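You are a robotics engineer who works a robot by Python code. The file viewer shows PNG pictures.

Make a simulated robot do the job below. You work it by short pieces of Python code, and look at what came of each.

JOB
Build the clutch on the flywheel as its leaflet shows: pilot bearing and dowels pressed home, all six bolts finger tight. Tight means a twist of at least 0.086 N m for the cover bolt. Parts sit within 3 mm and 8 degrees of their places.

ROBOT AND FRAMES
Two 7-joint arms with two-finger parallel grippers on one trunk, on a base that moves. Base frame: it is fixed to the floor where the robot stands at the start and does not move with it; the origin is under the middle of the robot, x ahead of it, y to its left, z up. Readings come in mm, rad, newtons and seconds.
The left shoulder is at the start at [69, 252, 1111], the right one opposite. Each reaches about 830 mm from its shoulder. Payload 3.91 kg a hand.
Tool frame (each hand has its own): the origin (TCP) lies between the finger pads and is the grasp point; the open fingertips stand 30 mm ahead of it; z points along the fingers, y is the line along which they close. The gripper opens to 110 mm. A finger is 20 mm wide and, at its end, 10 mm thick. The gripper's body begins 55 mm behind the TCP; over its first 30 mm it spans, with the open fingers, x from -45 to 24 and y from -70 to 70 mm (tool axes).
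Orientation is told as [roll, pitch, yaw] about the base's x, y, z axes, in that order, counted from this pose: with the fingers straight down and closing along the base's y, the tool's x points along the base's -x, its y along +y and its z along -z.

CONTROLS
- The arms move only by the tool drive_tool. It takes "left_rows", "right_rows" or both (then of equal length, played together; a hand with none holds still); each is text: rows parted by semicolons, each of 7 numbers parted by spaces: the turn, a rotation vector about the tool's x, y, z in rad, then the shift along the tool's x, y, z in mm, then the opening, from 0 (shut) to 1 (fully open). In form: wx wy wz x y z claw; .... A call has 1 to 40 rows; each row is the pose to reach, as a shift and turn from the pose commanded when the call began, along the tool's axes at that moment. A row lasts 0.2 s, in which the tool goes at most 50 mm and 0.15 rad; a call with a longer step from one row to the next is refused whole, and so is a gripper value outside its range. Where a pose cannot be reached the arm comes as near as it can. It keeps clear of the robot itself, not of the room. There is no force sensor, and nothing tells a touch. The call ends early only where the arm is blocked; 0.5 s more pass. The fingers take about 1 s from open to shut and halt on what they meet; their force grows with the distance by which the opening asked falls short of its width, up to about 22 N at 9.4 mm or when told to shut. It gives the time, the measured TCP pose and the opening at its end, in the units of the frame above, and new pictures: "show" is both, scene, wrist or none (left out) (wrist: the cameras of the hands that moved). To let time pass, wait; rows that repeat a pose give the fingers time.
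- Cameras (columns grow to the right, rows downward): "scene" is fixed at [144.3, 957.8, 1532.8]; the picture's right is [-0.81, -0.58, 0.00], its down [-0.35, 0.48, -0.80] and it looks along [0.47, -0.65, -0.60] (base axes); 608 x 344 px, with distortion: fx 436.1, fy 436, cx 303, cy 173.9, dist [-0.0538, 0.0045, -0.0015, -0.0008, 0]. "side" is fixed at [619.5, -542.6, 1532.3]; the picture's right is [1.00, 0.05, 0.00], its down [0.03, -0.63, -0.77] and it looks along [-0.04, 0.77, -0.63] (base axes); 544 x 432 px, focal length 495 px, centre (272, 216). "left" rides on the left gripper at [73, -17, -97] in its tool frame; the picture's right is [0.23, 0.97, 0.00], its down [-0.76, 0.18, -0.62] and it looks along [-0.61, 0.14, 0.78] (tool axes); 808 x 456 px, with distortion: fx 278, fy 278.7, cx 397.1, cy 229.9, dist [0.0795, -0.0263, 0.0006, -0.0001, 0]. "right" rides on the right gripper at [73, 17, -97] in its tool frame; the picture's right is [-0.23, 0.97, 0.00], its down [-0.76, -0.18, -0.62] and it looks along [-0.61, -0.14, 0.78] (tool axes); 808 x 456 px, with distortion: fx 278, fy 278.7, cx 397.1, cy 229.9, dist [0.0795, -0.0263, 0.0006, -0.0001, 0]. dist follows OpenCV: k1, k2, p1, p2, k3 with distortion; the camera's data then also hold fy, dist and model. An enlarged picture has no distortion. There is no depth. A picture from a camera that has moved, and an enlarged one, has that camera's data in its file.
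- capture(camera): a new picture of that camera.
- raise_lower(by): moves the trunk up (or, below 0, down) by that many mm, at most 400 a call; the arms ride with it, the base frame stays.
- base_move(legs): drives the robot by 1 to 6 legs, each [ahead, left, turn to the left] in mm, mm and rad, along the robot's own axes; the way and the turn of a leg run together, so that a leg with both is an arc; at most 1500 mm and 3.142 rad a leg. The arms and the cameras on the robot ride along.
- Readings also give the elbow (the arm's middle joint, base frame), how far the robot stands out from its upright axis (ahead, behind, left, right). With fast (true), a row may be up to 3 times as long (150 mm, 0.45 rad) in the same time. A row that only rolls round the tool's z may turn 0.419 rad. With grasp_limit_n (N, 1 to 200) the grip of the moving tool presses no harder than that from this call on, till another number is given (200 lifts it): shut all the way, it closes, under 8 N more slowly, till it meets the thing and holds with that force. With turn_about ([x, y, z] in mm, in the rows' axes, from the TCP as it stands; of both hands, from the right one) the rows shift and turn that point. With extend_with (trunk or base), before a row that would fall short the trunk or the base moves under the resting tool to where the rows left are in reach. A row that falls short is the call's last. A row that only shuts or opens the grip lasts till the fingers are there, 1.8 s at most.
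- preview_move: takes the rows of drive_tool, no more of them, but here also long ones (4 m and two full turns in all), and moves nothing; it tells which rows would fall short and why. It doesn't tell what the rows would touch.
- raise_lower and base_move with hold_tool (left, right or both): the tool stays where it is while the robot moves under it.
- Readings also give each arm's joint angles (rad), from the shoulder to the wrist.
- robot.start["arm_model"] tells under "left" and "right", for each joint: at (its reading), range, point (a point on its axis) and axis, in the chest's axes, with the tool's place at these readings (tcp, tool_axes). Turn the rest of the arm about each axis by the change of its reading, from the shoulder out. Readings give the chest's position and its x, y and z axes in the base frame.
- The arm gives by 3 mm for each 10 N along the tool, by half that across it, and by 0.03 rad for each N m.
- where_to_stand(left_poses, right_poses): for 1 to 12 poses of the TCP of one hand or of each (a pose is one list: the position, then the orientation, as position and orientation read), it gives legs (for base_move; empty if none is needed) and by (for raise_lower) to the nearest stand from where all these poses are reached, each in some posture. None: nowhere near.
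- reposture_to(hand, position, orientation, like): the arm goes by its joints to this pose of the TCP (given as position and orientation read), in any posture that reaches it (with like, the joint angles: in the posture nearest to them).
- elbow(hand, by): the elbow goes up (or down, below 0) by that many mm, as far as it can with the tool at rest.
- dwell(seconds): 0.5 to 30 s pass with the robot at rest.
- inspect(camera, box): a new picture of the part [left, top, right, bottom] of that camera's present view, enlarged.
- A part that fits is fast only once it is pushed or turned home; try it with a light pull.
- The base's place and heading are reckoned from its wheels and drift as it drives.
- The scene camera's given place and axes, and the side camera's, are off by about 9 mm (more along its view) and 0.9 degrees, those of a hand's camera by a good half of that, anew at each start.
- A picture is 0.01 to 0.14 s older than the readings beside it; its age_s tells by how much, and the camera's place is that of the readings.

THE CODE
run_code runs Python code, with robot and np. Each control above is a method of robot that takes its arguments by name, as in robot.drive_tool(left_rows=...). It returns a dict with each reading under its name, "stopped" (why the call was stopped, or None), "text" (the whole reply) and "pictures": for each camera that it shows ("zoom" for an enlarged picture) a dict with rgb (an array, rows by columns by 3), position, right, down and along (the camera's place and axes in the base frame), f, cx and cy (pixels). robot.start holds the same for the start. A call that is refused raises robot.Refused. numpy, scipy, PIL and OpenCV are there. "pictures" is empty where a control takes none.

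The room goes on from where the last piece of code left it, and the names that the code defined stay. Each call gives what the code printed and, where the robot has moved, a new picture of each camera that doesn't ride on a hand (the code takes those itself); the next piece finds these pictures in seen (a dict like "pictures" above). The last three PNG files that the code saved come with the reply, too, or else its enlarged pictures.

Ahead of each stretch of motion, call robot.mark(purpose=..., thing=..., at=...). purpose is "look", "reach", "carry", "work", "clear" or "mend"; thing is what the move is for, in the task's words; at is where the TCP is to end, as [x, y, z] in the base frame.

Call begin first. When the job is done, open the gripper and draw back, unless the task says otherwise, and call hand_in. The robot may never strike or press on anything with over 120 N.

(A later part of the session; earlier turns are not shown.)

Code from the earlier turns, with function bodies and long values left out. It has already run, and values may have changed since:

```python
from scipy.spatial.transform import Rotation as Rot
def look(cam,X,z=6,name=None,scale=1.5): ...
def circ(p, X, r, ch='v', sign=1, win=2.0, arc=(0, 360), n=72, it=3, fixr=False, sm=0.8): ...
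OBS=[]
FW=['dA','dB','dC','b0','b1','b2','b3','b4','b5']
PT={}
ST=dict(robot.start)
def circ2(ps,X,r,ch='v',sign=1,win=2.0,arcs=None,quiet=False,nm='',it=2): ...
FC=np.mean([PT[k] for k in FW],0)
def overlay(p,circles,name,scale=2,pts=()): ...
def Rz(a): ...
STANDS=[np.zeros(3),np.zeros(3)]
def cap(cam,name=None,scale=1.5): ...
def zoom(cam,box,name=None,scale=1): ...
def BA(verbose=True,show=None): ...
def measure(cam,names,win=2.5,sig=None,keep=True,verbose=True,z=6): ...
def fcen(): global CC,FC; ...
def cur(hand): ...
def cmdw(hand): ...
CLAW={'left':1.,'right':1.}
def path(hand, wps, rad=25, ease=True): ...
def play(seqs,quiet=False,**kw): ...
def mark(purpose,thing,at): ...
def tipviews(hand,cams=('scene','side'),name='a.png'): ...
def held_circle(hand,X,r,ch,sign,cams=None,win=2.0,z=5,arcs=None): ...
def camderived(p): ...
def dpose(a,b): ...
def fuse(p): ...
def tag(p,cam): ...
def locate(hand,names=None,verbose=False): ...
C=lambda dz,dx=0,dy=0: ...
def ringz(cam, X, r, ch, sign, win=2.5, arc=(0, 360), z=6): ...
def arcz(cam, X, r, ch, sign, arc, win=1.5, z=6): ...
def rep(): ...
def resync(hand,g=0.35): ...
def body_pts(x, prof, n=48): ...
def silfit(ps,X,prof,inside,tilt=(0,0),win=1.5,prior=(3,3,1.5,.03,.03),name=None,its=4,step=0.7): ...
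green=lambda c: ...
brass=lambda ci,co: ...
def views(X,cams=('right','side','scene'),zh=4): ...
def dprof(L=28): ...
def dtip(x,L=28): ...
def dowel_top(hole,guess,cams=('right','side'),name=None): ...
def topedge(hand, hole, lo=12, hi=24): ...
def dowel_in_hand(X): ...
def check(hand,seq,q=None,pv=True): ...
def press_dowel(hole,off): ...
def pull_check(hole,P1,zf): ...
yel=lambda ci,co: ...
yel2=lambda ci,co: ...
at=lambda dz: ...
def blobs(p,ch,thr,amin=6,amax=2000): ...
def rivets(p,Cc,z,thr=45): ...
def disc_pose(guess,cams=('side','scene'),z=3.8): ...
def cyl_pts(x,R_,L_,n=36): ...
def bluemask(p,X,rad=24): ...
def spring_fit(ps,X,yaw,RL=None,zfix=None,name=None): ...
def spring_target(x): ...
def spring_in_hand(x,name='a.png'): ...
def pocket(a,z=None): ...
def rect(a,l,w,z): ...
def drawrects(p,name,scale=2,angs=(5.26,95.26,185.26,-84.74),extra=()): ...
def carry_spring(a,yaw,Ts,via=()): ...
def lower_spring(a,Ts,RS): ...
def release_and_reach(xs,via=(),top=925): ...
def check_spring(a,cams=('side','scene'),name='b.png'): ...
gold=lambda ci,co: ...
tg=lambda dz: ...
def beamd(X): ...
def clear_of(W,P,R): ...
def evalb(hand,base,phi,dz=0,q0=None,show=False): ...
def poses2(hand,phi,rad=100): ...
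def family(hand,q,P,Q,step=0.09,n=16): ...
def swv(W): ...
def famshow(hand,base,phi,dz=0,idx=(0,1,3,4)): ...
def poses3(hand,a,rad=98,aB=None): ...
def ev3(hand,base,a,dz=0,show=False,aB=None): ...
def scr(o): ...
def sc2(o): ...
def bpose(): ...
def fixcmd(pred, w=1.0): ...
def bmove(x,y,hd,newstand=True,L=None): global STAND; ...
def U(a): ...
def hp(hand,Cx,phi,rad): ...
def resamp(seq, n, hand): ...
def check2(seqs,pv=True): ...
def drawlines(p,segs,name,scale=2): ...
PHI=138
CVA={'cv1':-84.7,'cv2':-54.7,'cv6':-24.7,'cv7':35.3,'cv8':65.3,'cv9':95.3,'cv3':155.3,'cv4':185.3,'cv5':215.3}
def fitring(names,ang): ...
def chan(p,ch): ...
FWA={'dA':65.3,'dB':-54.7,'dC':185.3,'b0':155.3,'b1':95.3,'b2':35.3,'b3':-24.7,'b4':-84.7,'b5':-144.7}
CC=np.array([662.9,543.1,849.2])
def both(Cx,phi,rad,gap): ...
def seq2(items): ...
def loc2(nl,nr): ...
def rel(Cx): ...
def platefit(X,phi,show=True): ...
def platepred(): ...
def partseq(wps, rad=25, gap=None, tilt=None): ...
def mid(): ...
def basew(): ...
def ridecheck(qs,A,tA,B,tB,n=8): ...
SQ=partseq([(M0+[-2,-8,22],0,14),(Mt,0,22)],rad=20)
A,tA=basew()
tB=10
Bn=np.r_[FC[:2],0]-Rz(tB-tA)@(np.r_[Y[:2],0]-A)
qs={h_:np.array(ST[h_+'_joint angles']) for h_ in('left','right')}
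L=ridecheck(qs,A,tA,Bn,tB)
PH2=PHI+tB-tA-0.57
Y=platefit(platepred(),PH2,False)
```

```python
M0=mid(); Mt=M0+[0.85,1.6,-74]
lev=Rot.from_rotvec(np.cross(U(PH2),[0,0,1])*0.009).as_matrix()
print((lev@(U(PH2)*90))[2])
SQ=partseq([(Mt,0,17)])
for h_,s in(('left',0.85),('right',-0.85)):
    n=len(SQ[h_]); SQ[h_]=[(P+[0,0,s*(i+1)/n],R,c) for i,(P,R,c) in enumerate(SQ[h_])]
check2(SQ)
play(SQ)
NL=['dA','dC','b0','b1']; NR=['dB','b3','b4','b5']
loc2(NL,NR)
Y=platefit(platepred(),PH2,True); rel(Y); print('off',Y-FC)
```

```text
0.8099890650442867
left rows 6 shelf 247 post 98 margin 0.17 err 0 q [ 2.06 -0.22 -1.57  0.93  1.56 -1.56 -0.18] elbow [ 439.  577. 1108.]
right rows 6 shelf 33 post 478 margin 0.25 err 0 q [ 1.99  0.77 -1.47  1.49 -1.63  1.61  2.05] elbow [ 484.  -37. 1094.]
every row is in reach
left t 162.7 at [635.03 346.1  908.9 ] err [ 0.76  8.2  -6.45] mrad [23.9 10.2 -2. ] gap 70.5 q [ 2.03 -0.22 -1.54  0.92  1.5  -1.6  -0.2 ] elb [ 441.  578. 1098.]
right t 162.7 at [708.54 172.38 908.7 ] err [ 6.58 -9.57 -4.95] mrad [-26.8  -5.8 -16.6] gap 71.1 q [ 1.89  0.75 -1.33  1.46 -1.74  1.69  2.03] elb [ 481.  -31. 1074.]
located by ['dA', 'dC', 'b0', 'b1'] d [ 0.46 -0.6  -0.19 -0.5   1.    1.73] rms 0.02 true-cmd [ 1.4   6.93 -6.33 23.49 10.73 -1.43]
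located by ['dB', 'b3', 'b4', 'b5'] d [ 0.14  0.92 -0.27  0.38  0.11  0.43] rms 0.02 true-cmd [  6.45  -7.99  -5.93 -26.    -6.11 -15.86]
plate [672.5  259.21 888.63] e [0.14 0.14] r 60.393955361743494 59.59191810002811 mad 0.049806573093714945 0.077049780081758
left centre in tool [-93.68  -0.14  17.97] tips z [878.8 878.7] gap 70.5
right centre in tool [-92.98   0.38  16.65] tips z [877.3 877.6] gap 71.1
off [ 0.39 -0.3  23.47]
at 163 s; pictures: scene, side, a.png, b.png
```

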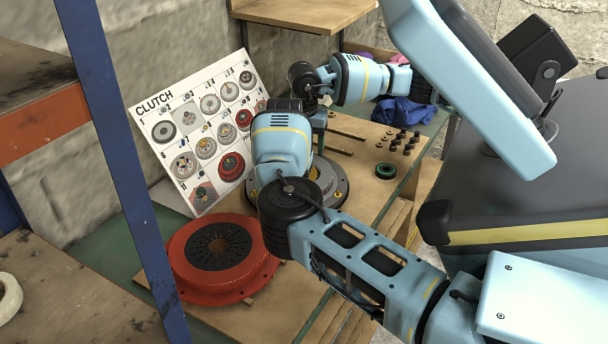

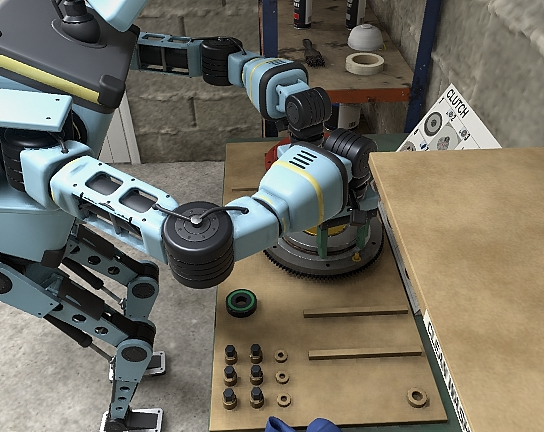

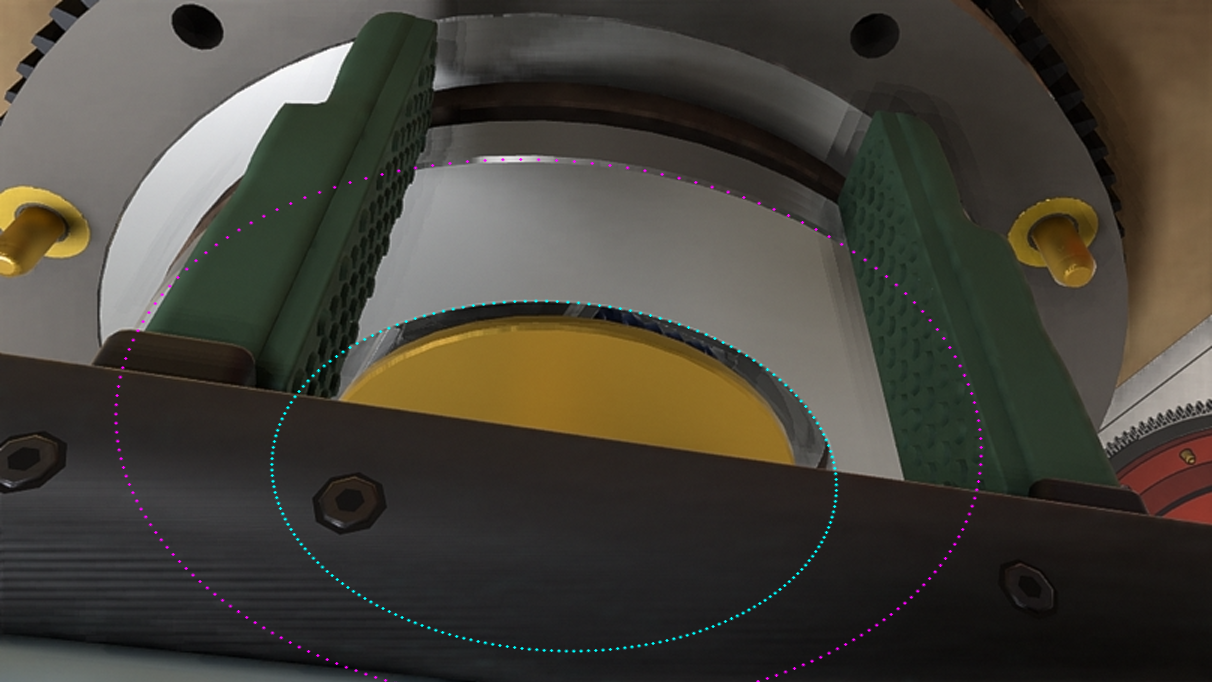

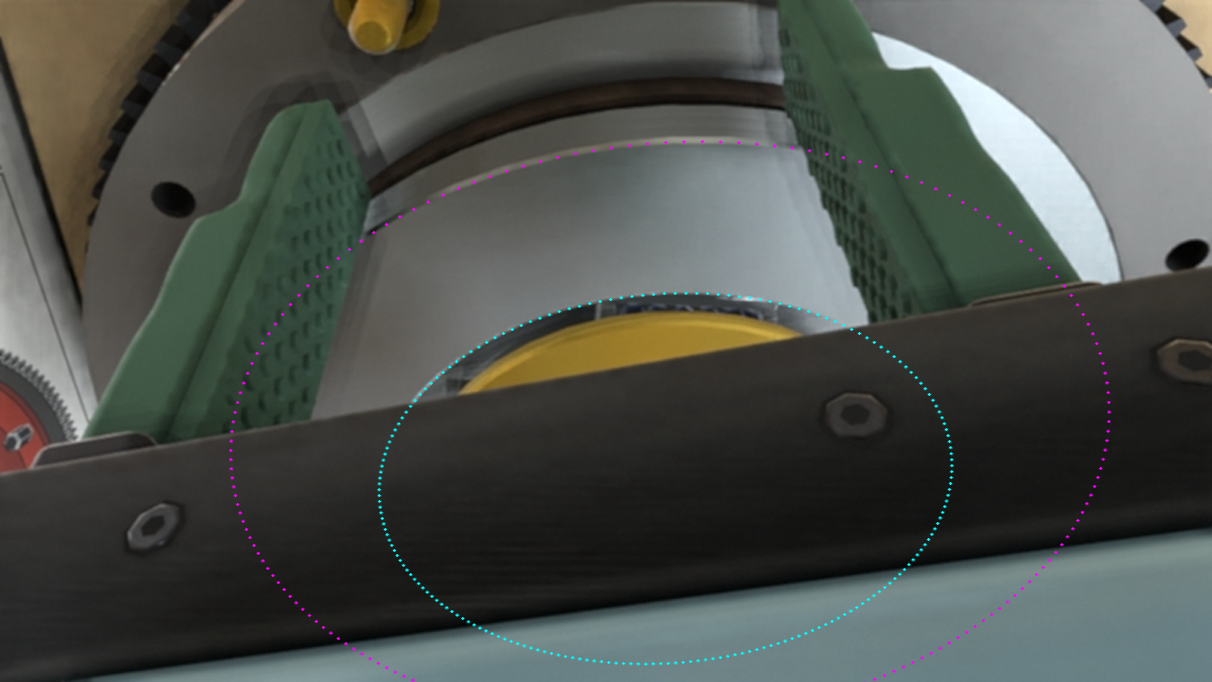

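```python
cm={h_:cmdw(h_) for h_ in('left','right')}
SQ={h_:[(cm[h_][0]+np.array([0.4,0.5,-9.8+s])*f,cm[h_][1],CLAW[h_]) for f in(0.3,0.6,0.85,1)] for h_,s in(('left',-0.7),('right',0.6))}
play(SQ)
loc2(NL,NR)
Y=platefit(C(19.8),PH2,True); rel(Y); print('off',Y-FC)
```

```text
left t 163.8 at [635.63 345.3  904.3 ] err [ 0.96  6.9  -0.55] mrad [18.3  5.6 -1. ] gap 70.5 q [ 2.02 -0.22 -1.54  0.92  1.5  -1.59 -0.2 ] elb [ 439.  581. 1095.]
right t 163.8 at [708.83 173.58 904.2 ] err [ 6.47 -8.87 -0.25] mrad [-23.1  -9.6 -17.6] gap 71.1 q [ 1.88  0.75 -1.33  1.46 -1.75  1.68  2.03] elb [ 482.  -29. 1071.]
located by ['dA', 'dC', 'b0', 'b1'] d [ 0.18  0.49 -0.15  0.42  0.34 -0.45] rms 0.02 true-cmd [ 1.    7.23 -0.46 18.69  5.61 -3.34]
located by ['dB', 'b3', 'b4'] d [-0.57  0.35  0.58  0.01  0.26 -1.11] rms 0.02 true-cmd [  5.73  -8.    -0.43 -22.44  -8.98 -18.65]
plate [672.03 259.97 884.78] e [0.18 0.18] r 59.511249107752455 60.32273341898729 mad 0.059877309892364394 0.08787649204418813
left centre in tool [-93.4   -0.48  17.8 ] tips z [874.1 874.3] gap 70.5
right centre in tool [-93.26   0.75  16.99] tips z [873.8 873.8] gap 71.1
off [-0.09  0.46 19.62]
at 164 s; pictures: scene, side, a.png, b.png
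```

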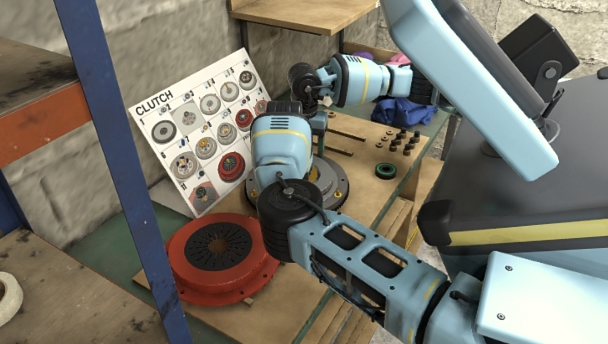

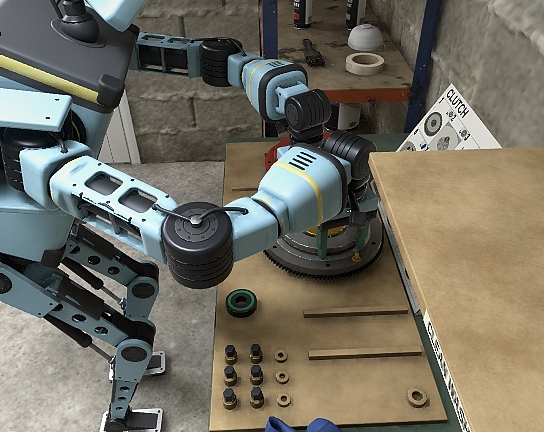

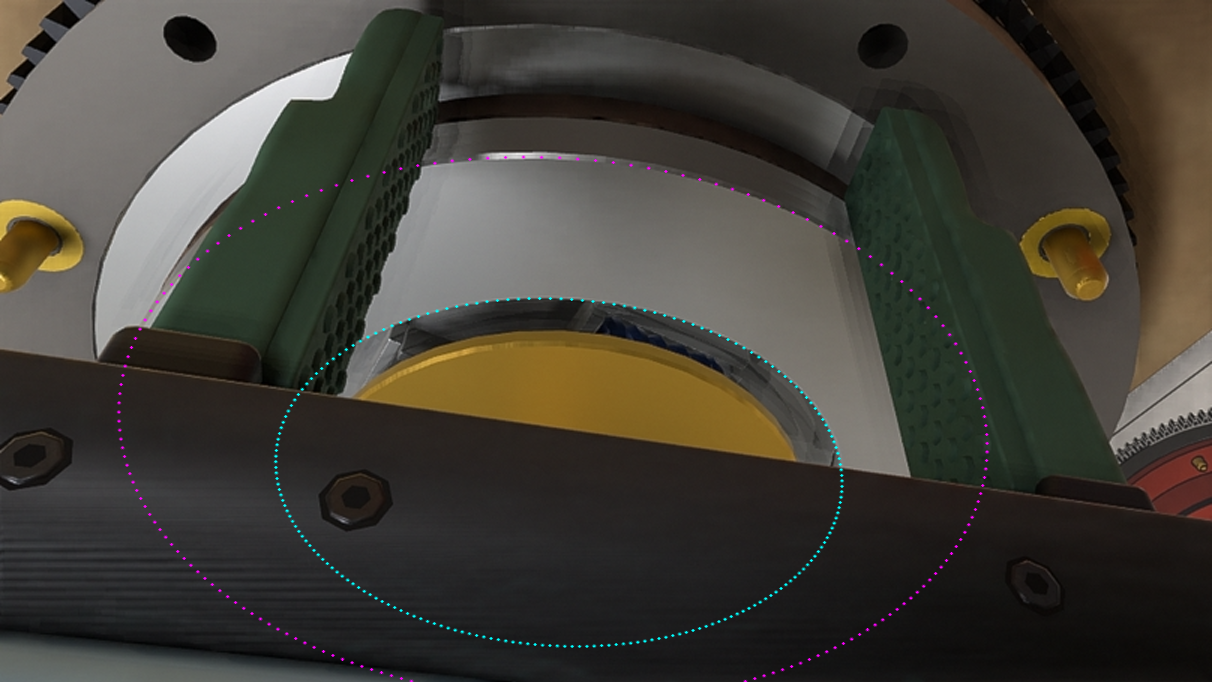

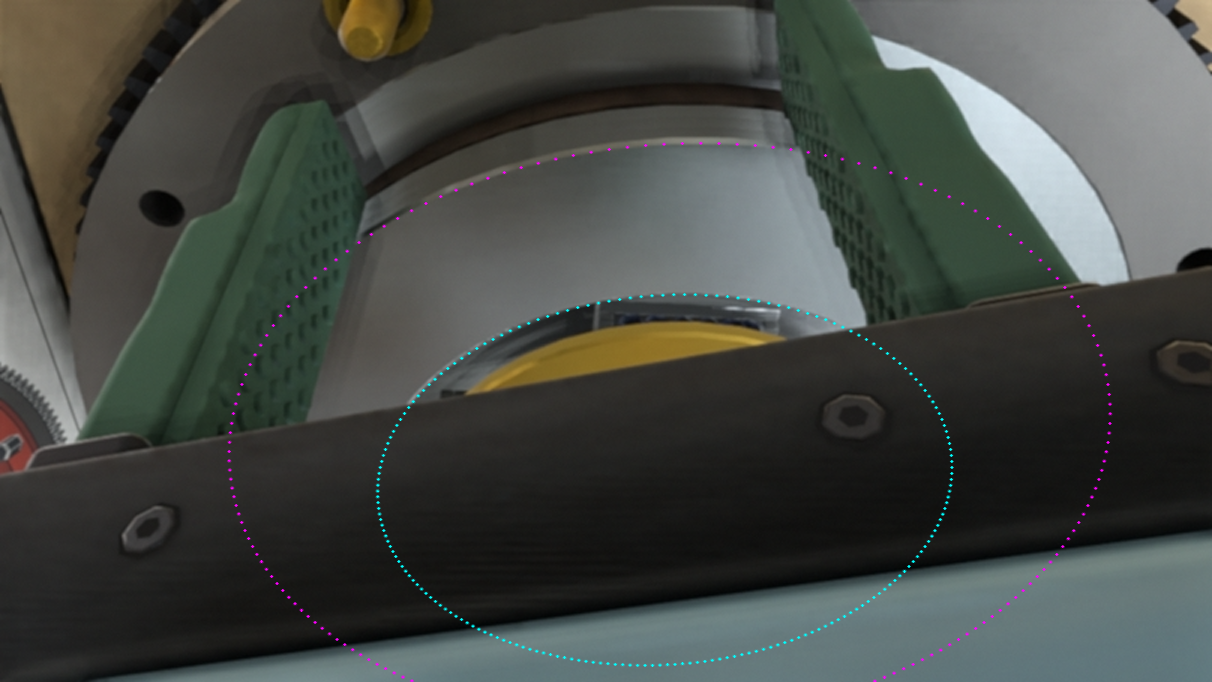

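```python
cm={h_:cmdw(h_) for h_ in('left','right')}; sg={'left':1,'right':-1}; u2=U(PH2)
steps=[(3,0,0.35,72),(6.5,0,0.8,72),(10,0,1.1,72),(13.5,2,1.2,74),(15,16,1.2,78),(16,40,1.2,84),(17,64,1.2,88),(17,77,1.2,88)]
SQ={h_:[(cm[h_][0]+sg[h_]*u2*dr+[dx,0,dz],cm[h_][1],g_/110) for dr,dz,dx,g_ in steps] for h_ in cm}
check2(SQ)
mark('clear','pressure plate',SQ['right'][-1][0])
play(SQ)
loc2(NL,NR)
Y=platefit(C(19.7),PH2,True); print('off',Y-FC)
cap('side'); p=look('side',C(20),6,'c.png'); f=circ(p,C(19.7),60,'v',0,2); print(f['X']-FC,f['r'],f['mad'])
```

```text
left rows 8 shelf 259 post 80 margin 0.19 err 0 q [ 2.15 -0.16 -1.49  1.    1.6  -1.67 -0.16] elbow [ 439.  596. 1141.]
right rows 8 shelf 21 post 479 margin 0.28 err 0 q [ 2.1   0.77 -1.44  1.43 -1.57  1.72  1.99] elbow [ 483.  -37. 1124.]
every row is in reach
left t 165.8 at [632.48 353.98 980.8 ] err [ 3.42  0.01 -1.05] mrad [-3.5  0.7  4. ] gap 88.2 q [ 2.13 -0.17 -1.46  0.99  1.57 -1.68 -0.17] elb [ 442.  597. 1135.]
right t 165.8 at [715.17 166.91 981.2 ] err [ 4.81  0.03 -0.25] mrad [-0.4  0.9 -0.6] gap 87.7 q [ 2.    0.75 -1.27  1.42 -1.67  1.81  1.98] elb [ 485.  -31. 1104.]
located by ['dA', 'b0', 'b1'] d [-0.18  0.8  -0.45  0.81  0.34 -0.82] rms 0.02 true-cmd [ 2.86  0.84 -1.21 -2.8   0.84  1.12]
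located by ['dB', 'b3', 'b4'] d [-1.37  0.52 -0.    0.62  0.51  0.43] rms 0.01 true-cmd [ 2.47  0.62 -0.73  1.73  1.27  0.81]
plate [671.44 260.74 884.67] e [0.06 0.06] r 59.85527212321639 59.84646746352197 mad 0.07972885109957417 0.07018578062197989
off [-0.67  1.23 19.51]
[-0.47  0.82 19.7 ] 59.75489460937893 0.03945944453586492
at 166 s; pictures: scene, side, a.png, b.png, c.png
```

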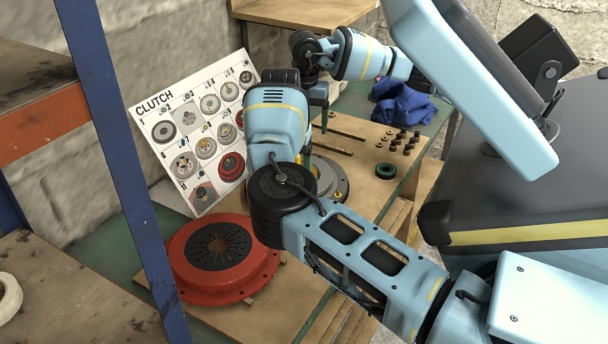

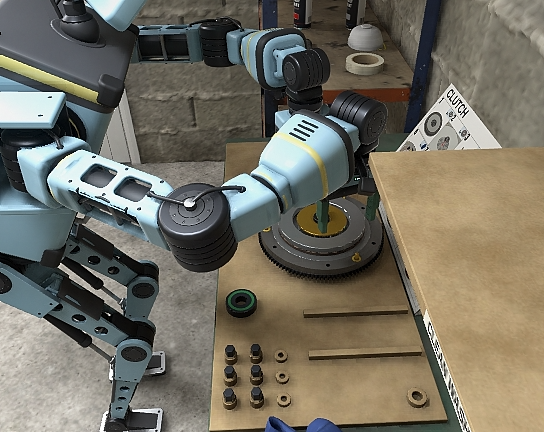

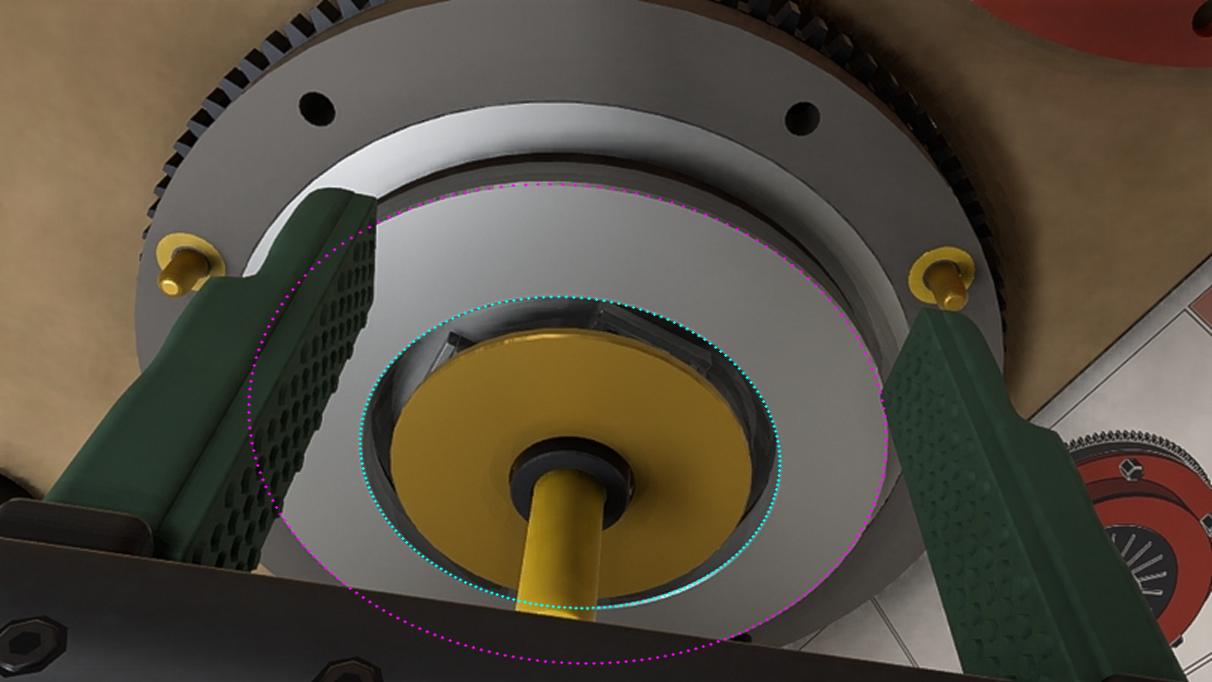

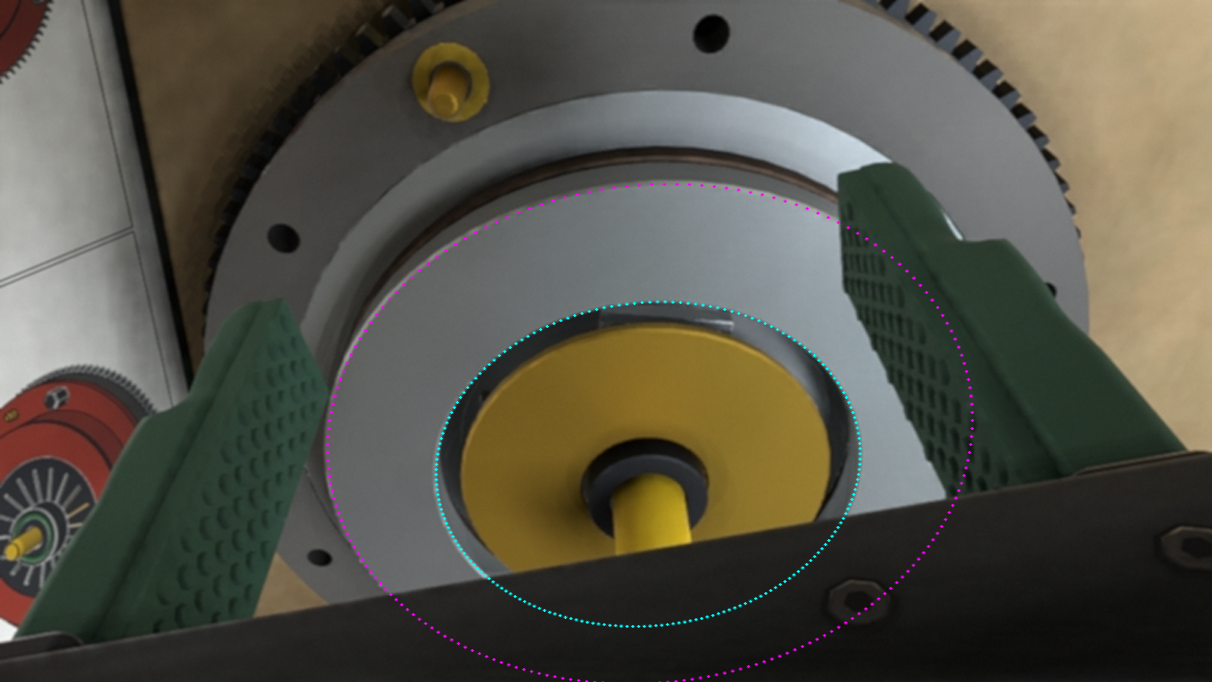

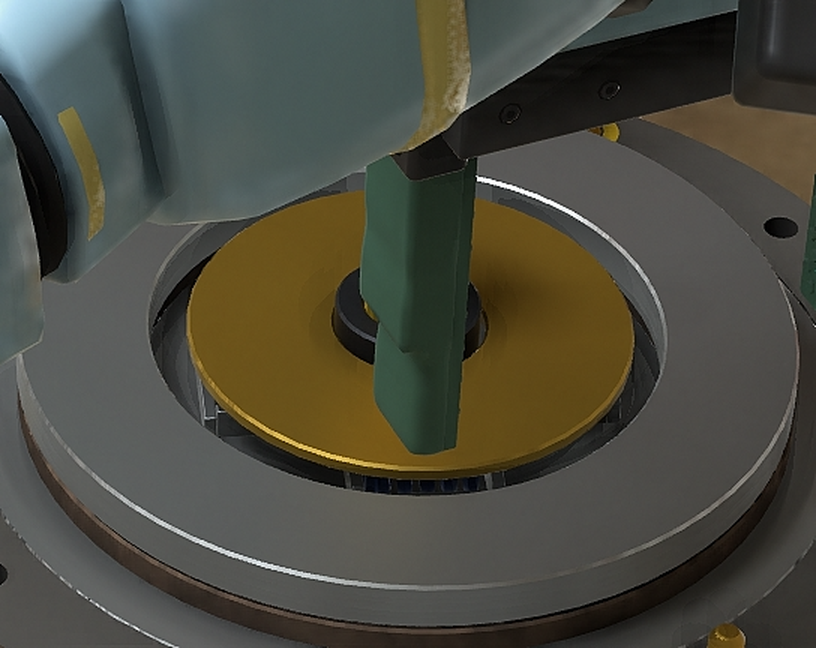

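```python
cap('scene'); cap('right')
look('scene',CC+[0,0,15],4,'a.png',2)
zoom('right',[0,0,330,186+70],'b.png',1.7)
zoom('scene',[195,95,295,200],'c.png',2)
```

```text
at 166 s; pictures: a.png, b.png, c.png
```

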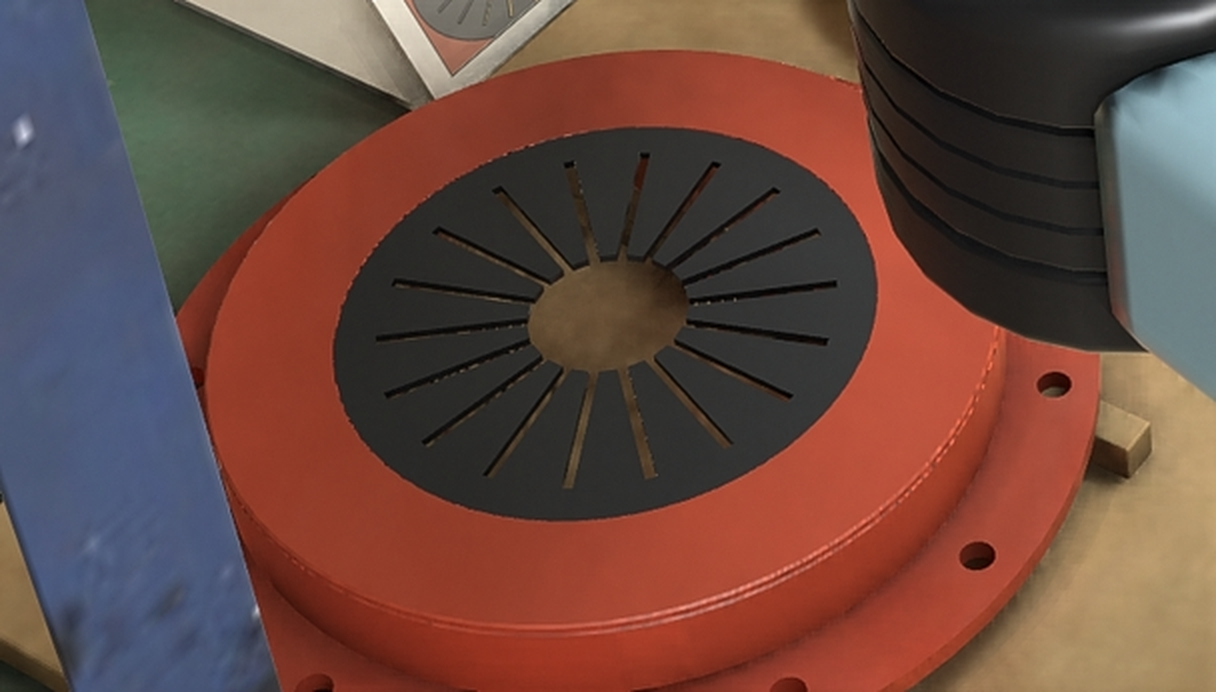

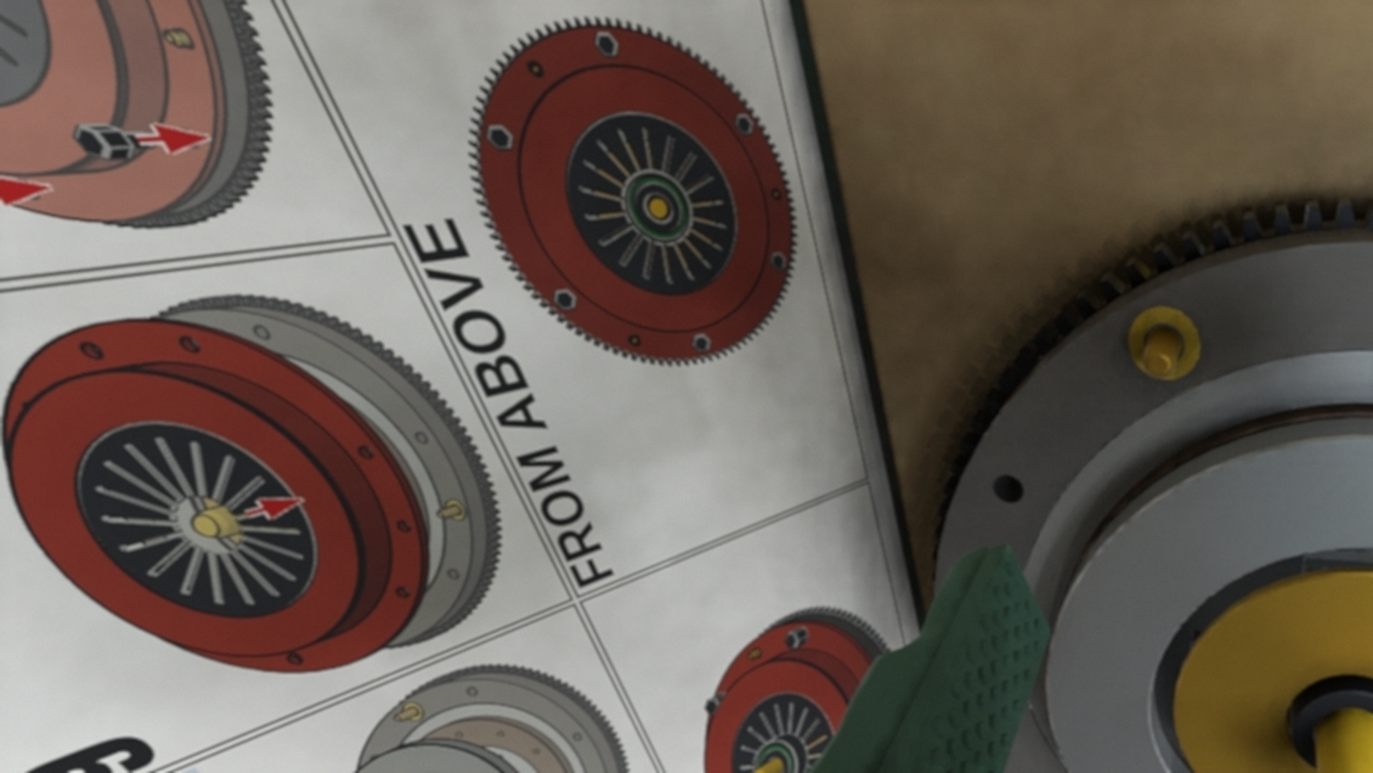

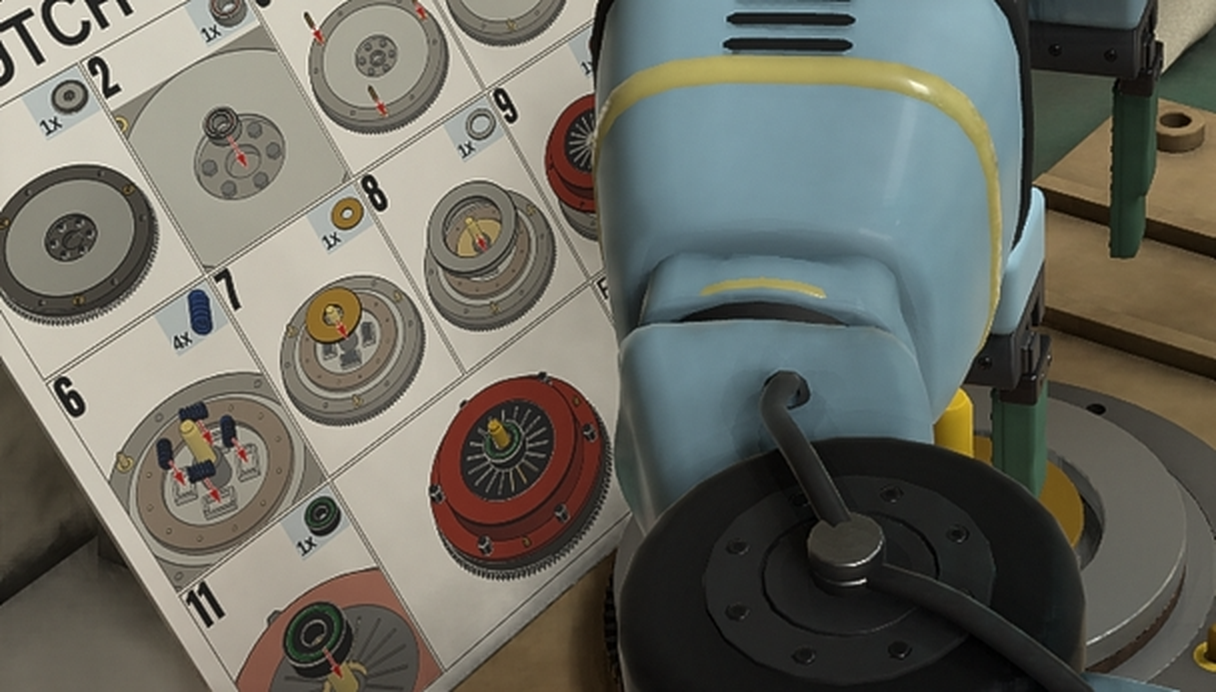

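```python
for h_ in('left','right'): resync(h_,0.3)
A,tA=basew(); print(A,tA)
An=np.array([69,283,0.]); tAn=34.2
qs={h_:np.array(ST[h_+'_joint angles']) for h_ in('left','right')}
L=ridecheck(qs,A,tA,An,tAn); print(L)
mark('reach','cover',np.r_[CC[:2],885]-U(PHI)*109)
r=bmove(0,0,0,L=L)
cap('left','a.png'); cap('right','b.png');
mL=measure('left',['cv3','cv4','cv5','b0','dC','b5'],win=3,keep=True)
mR=measure('right',['b0','b1','dC','dA','b2'],win=3,keep=True)
```

```text
[ 78.67 363.25   0.  ] 9.723367263756913
left [(265, 83), (288, 85), (311, 91), (334, 92), (357, 96), (380, 101), (399, 101), (419, 96)] end [576. 504. 981.]
right [(20, 502), (29, 473), (39, 443), (49, 413), (59, 383), (63, 354), (63, 325), (67, 296)] end [729. 367. 982.]
[-39.282167811215245, -71.35528372364799, 0.4271978310488707]
cmd fix [-2.04  4.56 -2.71]
left at [577.2 506.9 980.9] err [ 0.33  0.13  0.27 -4.04 -0.83  1.41] gap 88.2 q [ 2.13 -0.17 -1.46  0.99  1.57 -1.68 -0.17]
right at [730.7 369.3 981. ] err [ 2.88 -0.18  0.28 -1.66 -2.04  1.92] gap 87.7 q [ 2.    0.75 -1.27  1.42 -1.67  1.81  1.98]
leg [-39.28 -71.36   0.43] base [74.6, 286.1, 0.598] t 167.5 chest [116.2, 318.1, 1123.5] None
  left cv3 d [-0.13 -1.12] r 4.61 mad 0.02 good 0.96 
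  left cv4 d [-0.85 -0.81] r 4.11 mad 0.11 good 0.88 
  left cv5 d [-0.46 -1.25] r 4.61 mad 0.02 good 1.00 
  left b0 d [-1.01 -1.62] r 4.19 mad 0.02 good 1.00 
  left dC d [-1.09 -1.81] r 8.78 mad 0.02 good 0.85 
  left b5 d [-1.27 -1.97] r 4.20 mad 0.02 good 1.00 
  right b0 d [ 1.48 -1.15] r 4.14 mad 0.02 good 1.00 
  right b1 d [ 1.42 -1.42] r 4.15 mad 0.02 good 1.00 
  right dC d [ 1.38 -1.05] r 8.75 mad 0.01 good 0.62 REJ
  right dA d [ 1.41 -1.5 ] r 8.76 mad 0.01 good 1.00 
  right b2 d [ 1.35 -1.64] r 4.18 mad 0.02 good 1.00
at 168 s; pictures: scene, side, a.png, b.png
```

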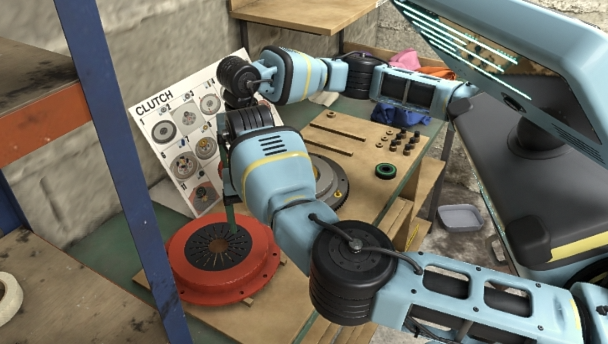

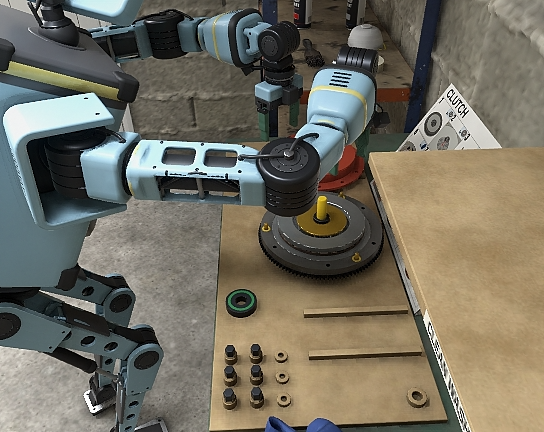

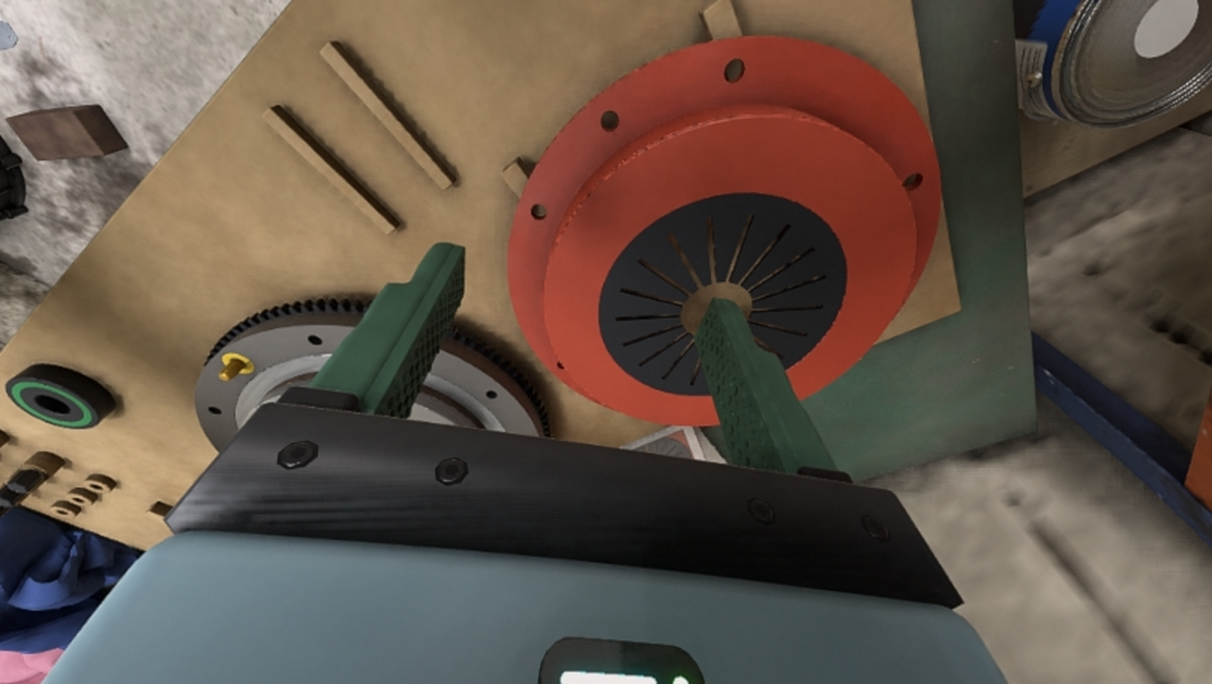

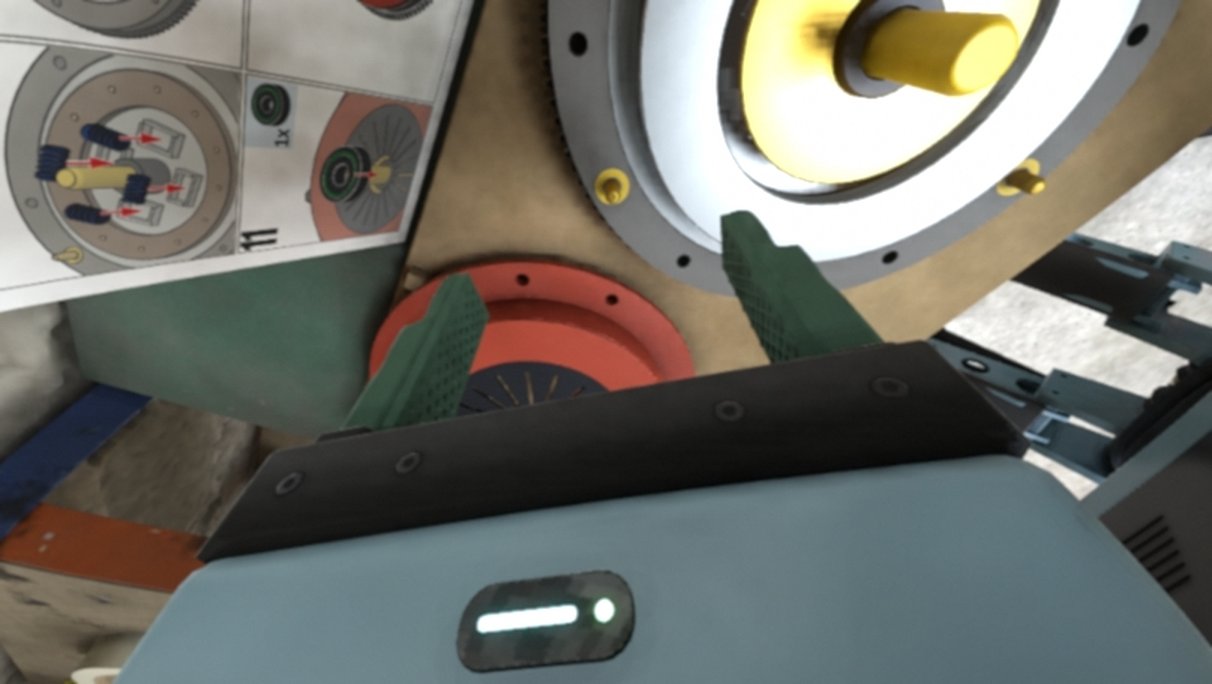

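```python
OBS[:]=[o for o in OBS if not(o[0]=='cv4' and o[1]['cam']=='left' and o[1].get('shot')==('left',ST['time']))]
BA(verbose=False); print(fcen(),STANDS[-1]*[1,1,1000])
x,e=fitring(['cv1','cv2','cv3','cv4','cv5','cv6'],CVA); print(x,fitring(FW,FWA)[0]); CC=np.r_[x[:2],PT['cv1'][2]]; print(CC)
for n in('cv7','cv8','cv9'): PT[n]=np.r_[x[:2]+x[3]*U(CVA[n]+x[2])[:2],CC[2]]
for h_ in('left','right'): print(h_,dpose(cur(h_),cmdw(h_))); resync(h_,0.4)
cap('scene'); ps_=look('scene',CC+[0,0,15],4); pl=look('left',CC+[0,0,15],2)
Xd,rd,cs=circ2([ps_,pl],CC+[0,0,26.2],68,'r',1,3,nm='diaphragm edge')
overlay(pl,[(*CC[:2],CC[2]+25.2,103),(*CC,103),(*CC,126.5),(*Xd,rd)],'a.png',1.5)
overlay(ps_,[(*CC[:2],CC[2]+25.2,103),(*CC,103),(*CC,126.5),(*Xd,rd)],'b.png',2)
ZC=CC[2]+6+30
SQ={}
for h_ in('left','right'):
    P,R=hp(h_,np.r_[CC[:2],ZC],PHI,110)
    SQ[h_]=path(h_,[(P+[0,0,34],R,88,32),(P,R,88,14)],rad=12)
n=max(map(len,SQ.values())); SQ={h_:resamp(s,n,h_) for h_,s in SQ.items()}
print(np.array([np.r_[a[0],b[0]] for a,b in zip(SQ['left'],SQ['right'])]).round(0))
check2(SQ);
```

```text
[672.23 259.66 865.11] [-0.52  0.76  7.31]
[663.03 543.3   -0.01 115.87] [672.23 259.66  -0.04 115.83]
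[663.03 543.3  849.14]
left [ 0.7  -0.22  0.01 -2.6  -2.53  1.28]
right [ 1.27  0.23 -0.21  0.42  0.22  1.41]
diaphragm edge [662.92 543.29 875.98] r [70.26 70.3 ] e [0.01 0.01] mad [0.02 0.03]
[[576. 519. 974. 730. 383. 973.]
 [577. 545. 959. 734. 406. 959.]
 [579. 570. 945. 738. 430. 944.]
 [580. 596. 931. 742. 453. 930.]
 [581. 616. 917. 745. 469. 916.]
 [581. 617. 904. 745. 470. 903.]
 [581. 617. 892. 745. 470. 891.]
 [581. 617. 885. 745. 470. 885.]]
left rows 8 shelf 435 post 15 margin 0.25 err 0 q [ 1.99 -0.02 -1.56  0.91  1.5  -1.53 -0.4 ] elbow [ 281.  688. 1088.]
right rows 8 shelf 66 post 176 margin 0.25 err 0 q [ 1.96  0.44 -1.46  1.   -1.69  1.56  1.89] elbow [ 595.  200. 1081.]
every row is in reach
at 168 s; pictures: scene, side, a.png, b.png
```

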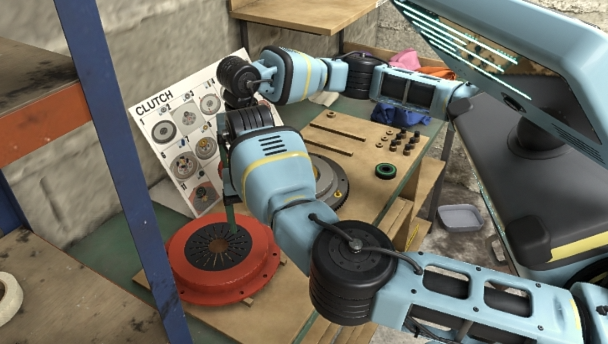

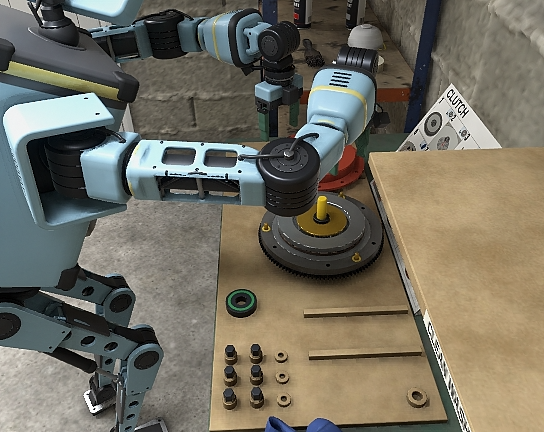

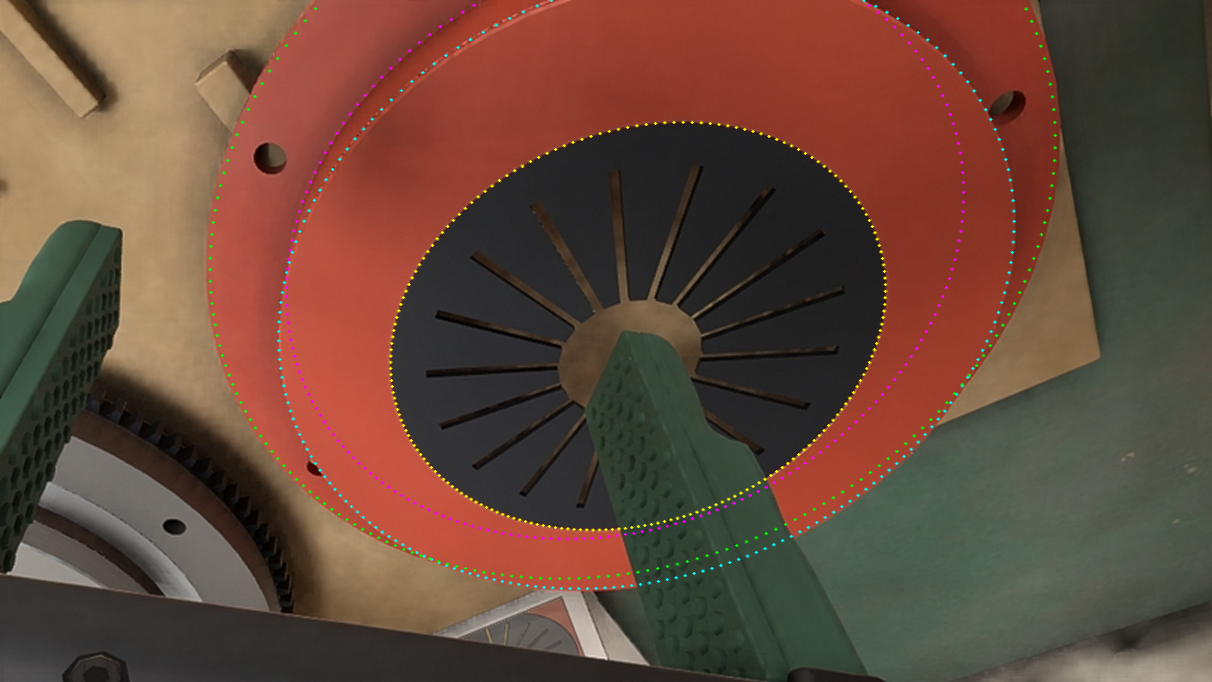

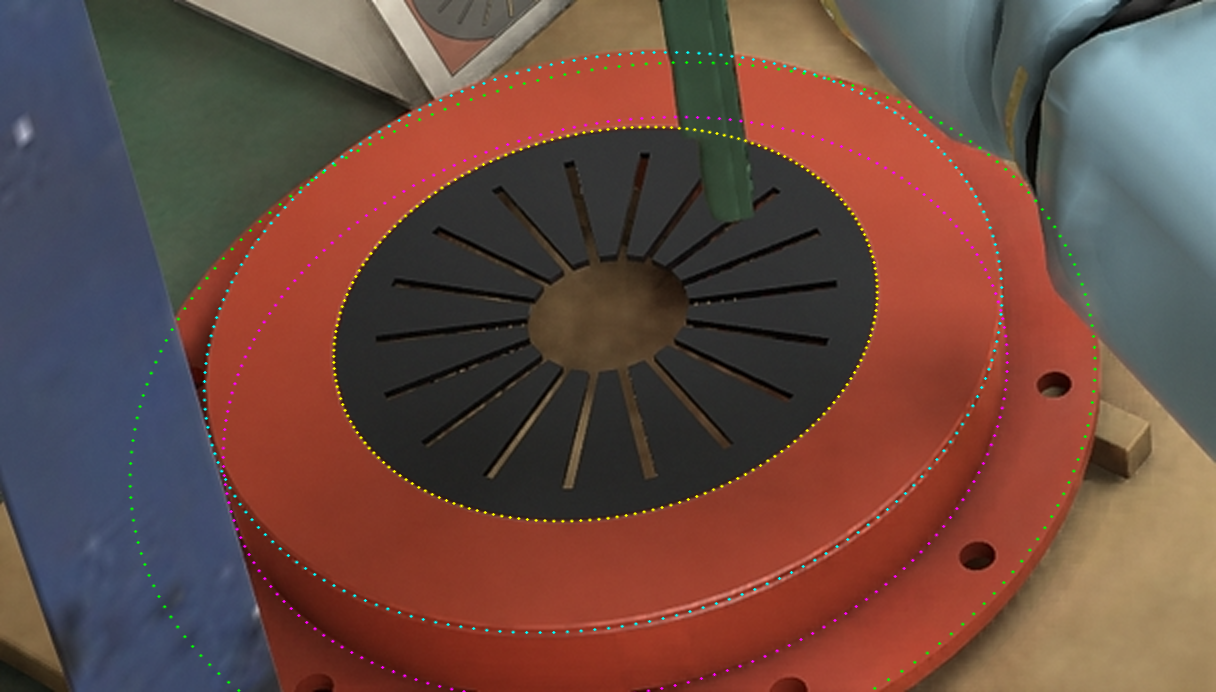

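```python
PHI=139; SQ={}
for h_ in('left','right'):
    P,R=hp(h_,np.r_[CC[:2],ZC],PHI,109)
    SQ[h_]=path(h_,[(P+[0,0,38],R,88,30),(P,R,88,14)],rad=12)
n=max(map(len,SQ.values())); SQ={h_:resamp(s,n,h_) for h_,s in SQ.items()}
check2(SQ)
play(SQ)
CL_=['cv3','cv4','cv5','cv9']; CR_=['cv1','cv2','cv6','b1']
loc2(CL_,CR_); rel(CC)
look('left',CC+U(PHI)*90,2.0,'a.png'); look('right',CC-U(PHI)*90,2.0,'b.png'); cap('side'); look('side',CC-U(PHI)*90,6,'c.png');
```

```text
left rows 8 shelf 435 post 17 margin 0.26 err 0 q [ 1.99 -0.02 -1.56  0.92  1.5  -1.53 -0.38] elbow [ 281.  688. 1088.]
right rows 8 shelf 66 post 174 margin 0.25 err 0 q [ 1.96  0.43 -1.47  0.99 -1.69  1.56  1.87] elbow [ 594.  203. 1082.]
every row is in reach
left t 169.5 at [580.59 614.52 884.7 ] err [-0.18 -0.29 -0.44] mrad [-2.2  0.6 -5.1] gap 88.2 q [ 1.99 -0.03 -1.54  0.91  1.48 -1.54 -0.38] elb [ 284.  691. 1083.]
right t 169.5 at [744.54 471.02 887.  ] err [-0.76 -0.77  1.86] mrad [-0.2  2.8 -4.7] gap 87.7 q [ 1.91  0.42 -1.34  0.98 -1.78  1.62  1.86] elb [ 592.  201. 1068.]
located by ['cv3'] d [ 0.8  -0.75  0.48 -0.26 -0.08  0.22] rms 0.01 true-cmd [ 0.74 -1.27  0.06 -1.64 -0.73 -4.44]
located by ['cv6', 'b1'] d [ 0.31  0.4   0.56 -0.17  0.09 -0.45] rms 0.01 true-cmd [-0.28 -0.57  2.39  0.54  3.04 -3.91]
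left centre in tool [-107.55    0.98   36.23] tips z [855.2 855.2] gap 88.2
right centre in tool [-109.07   -0.25   38.68] tips z [857.5 857.6] gap 87.7
at 170 s; pictures: scene, side, a.png, b.png, c.png
```

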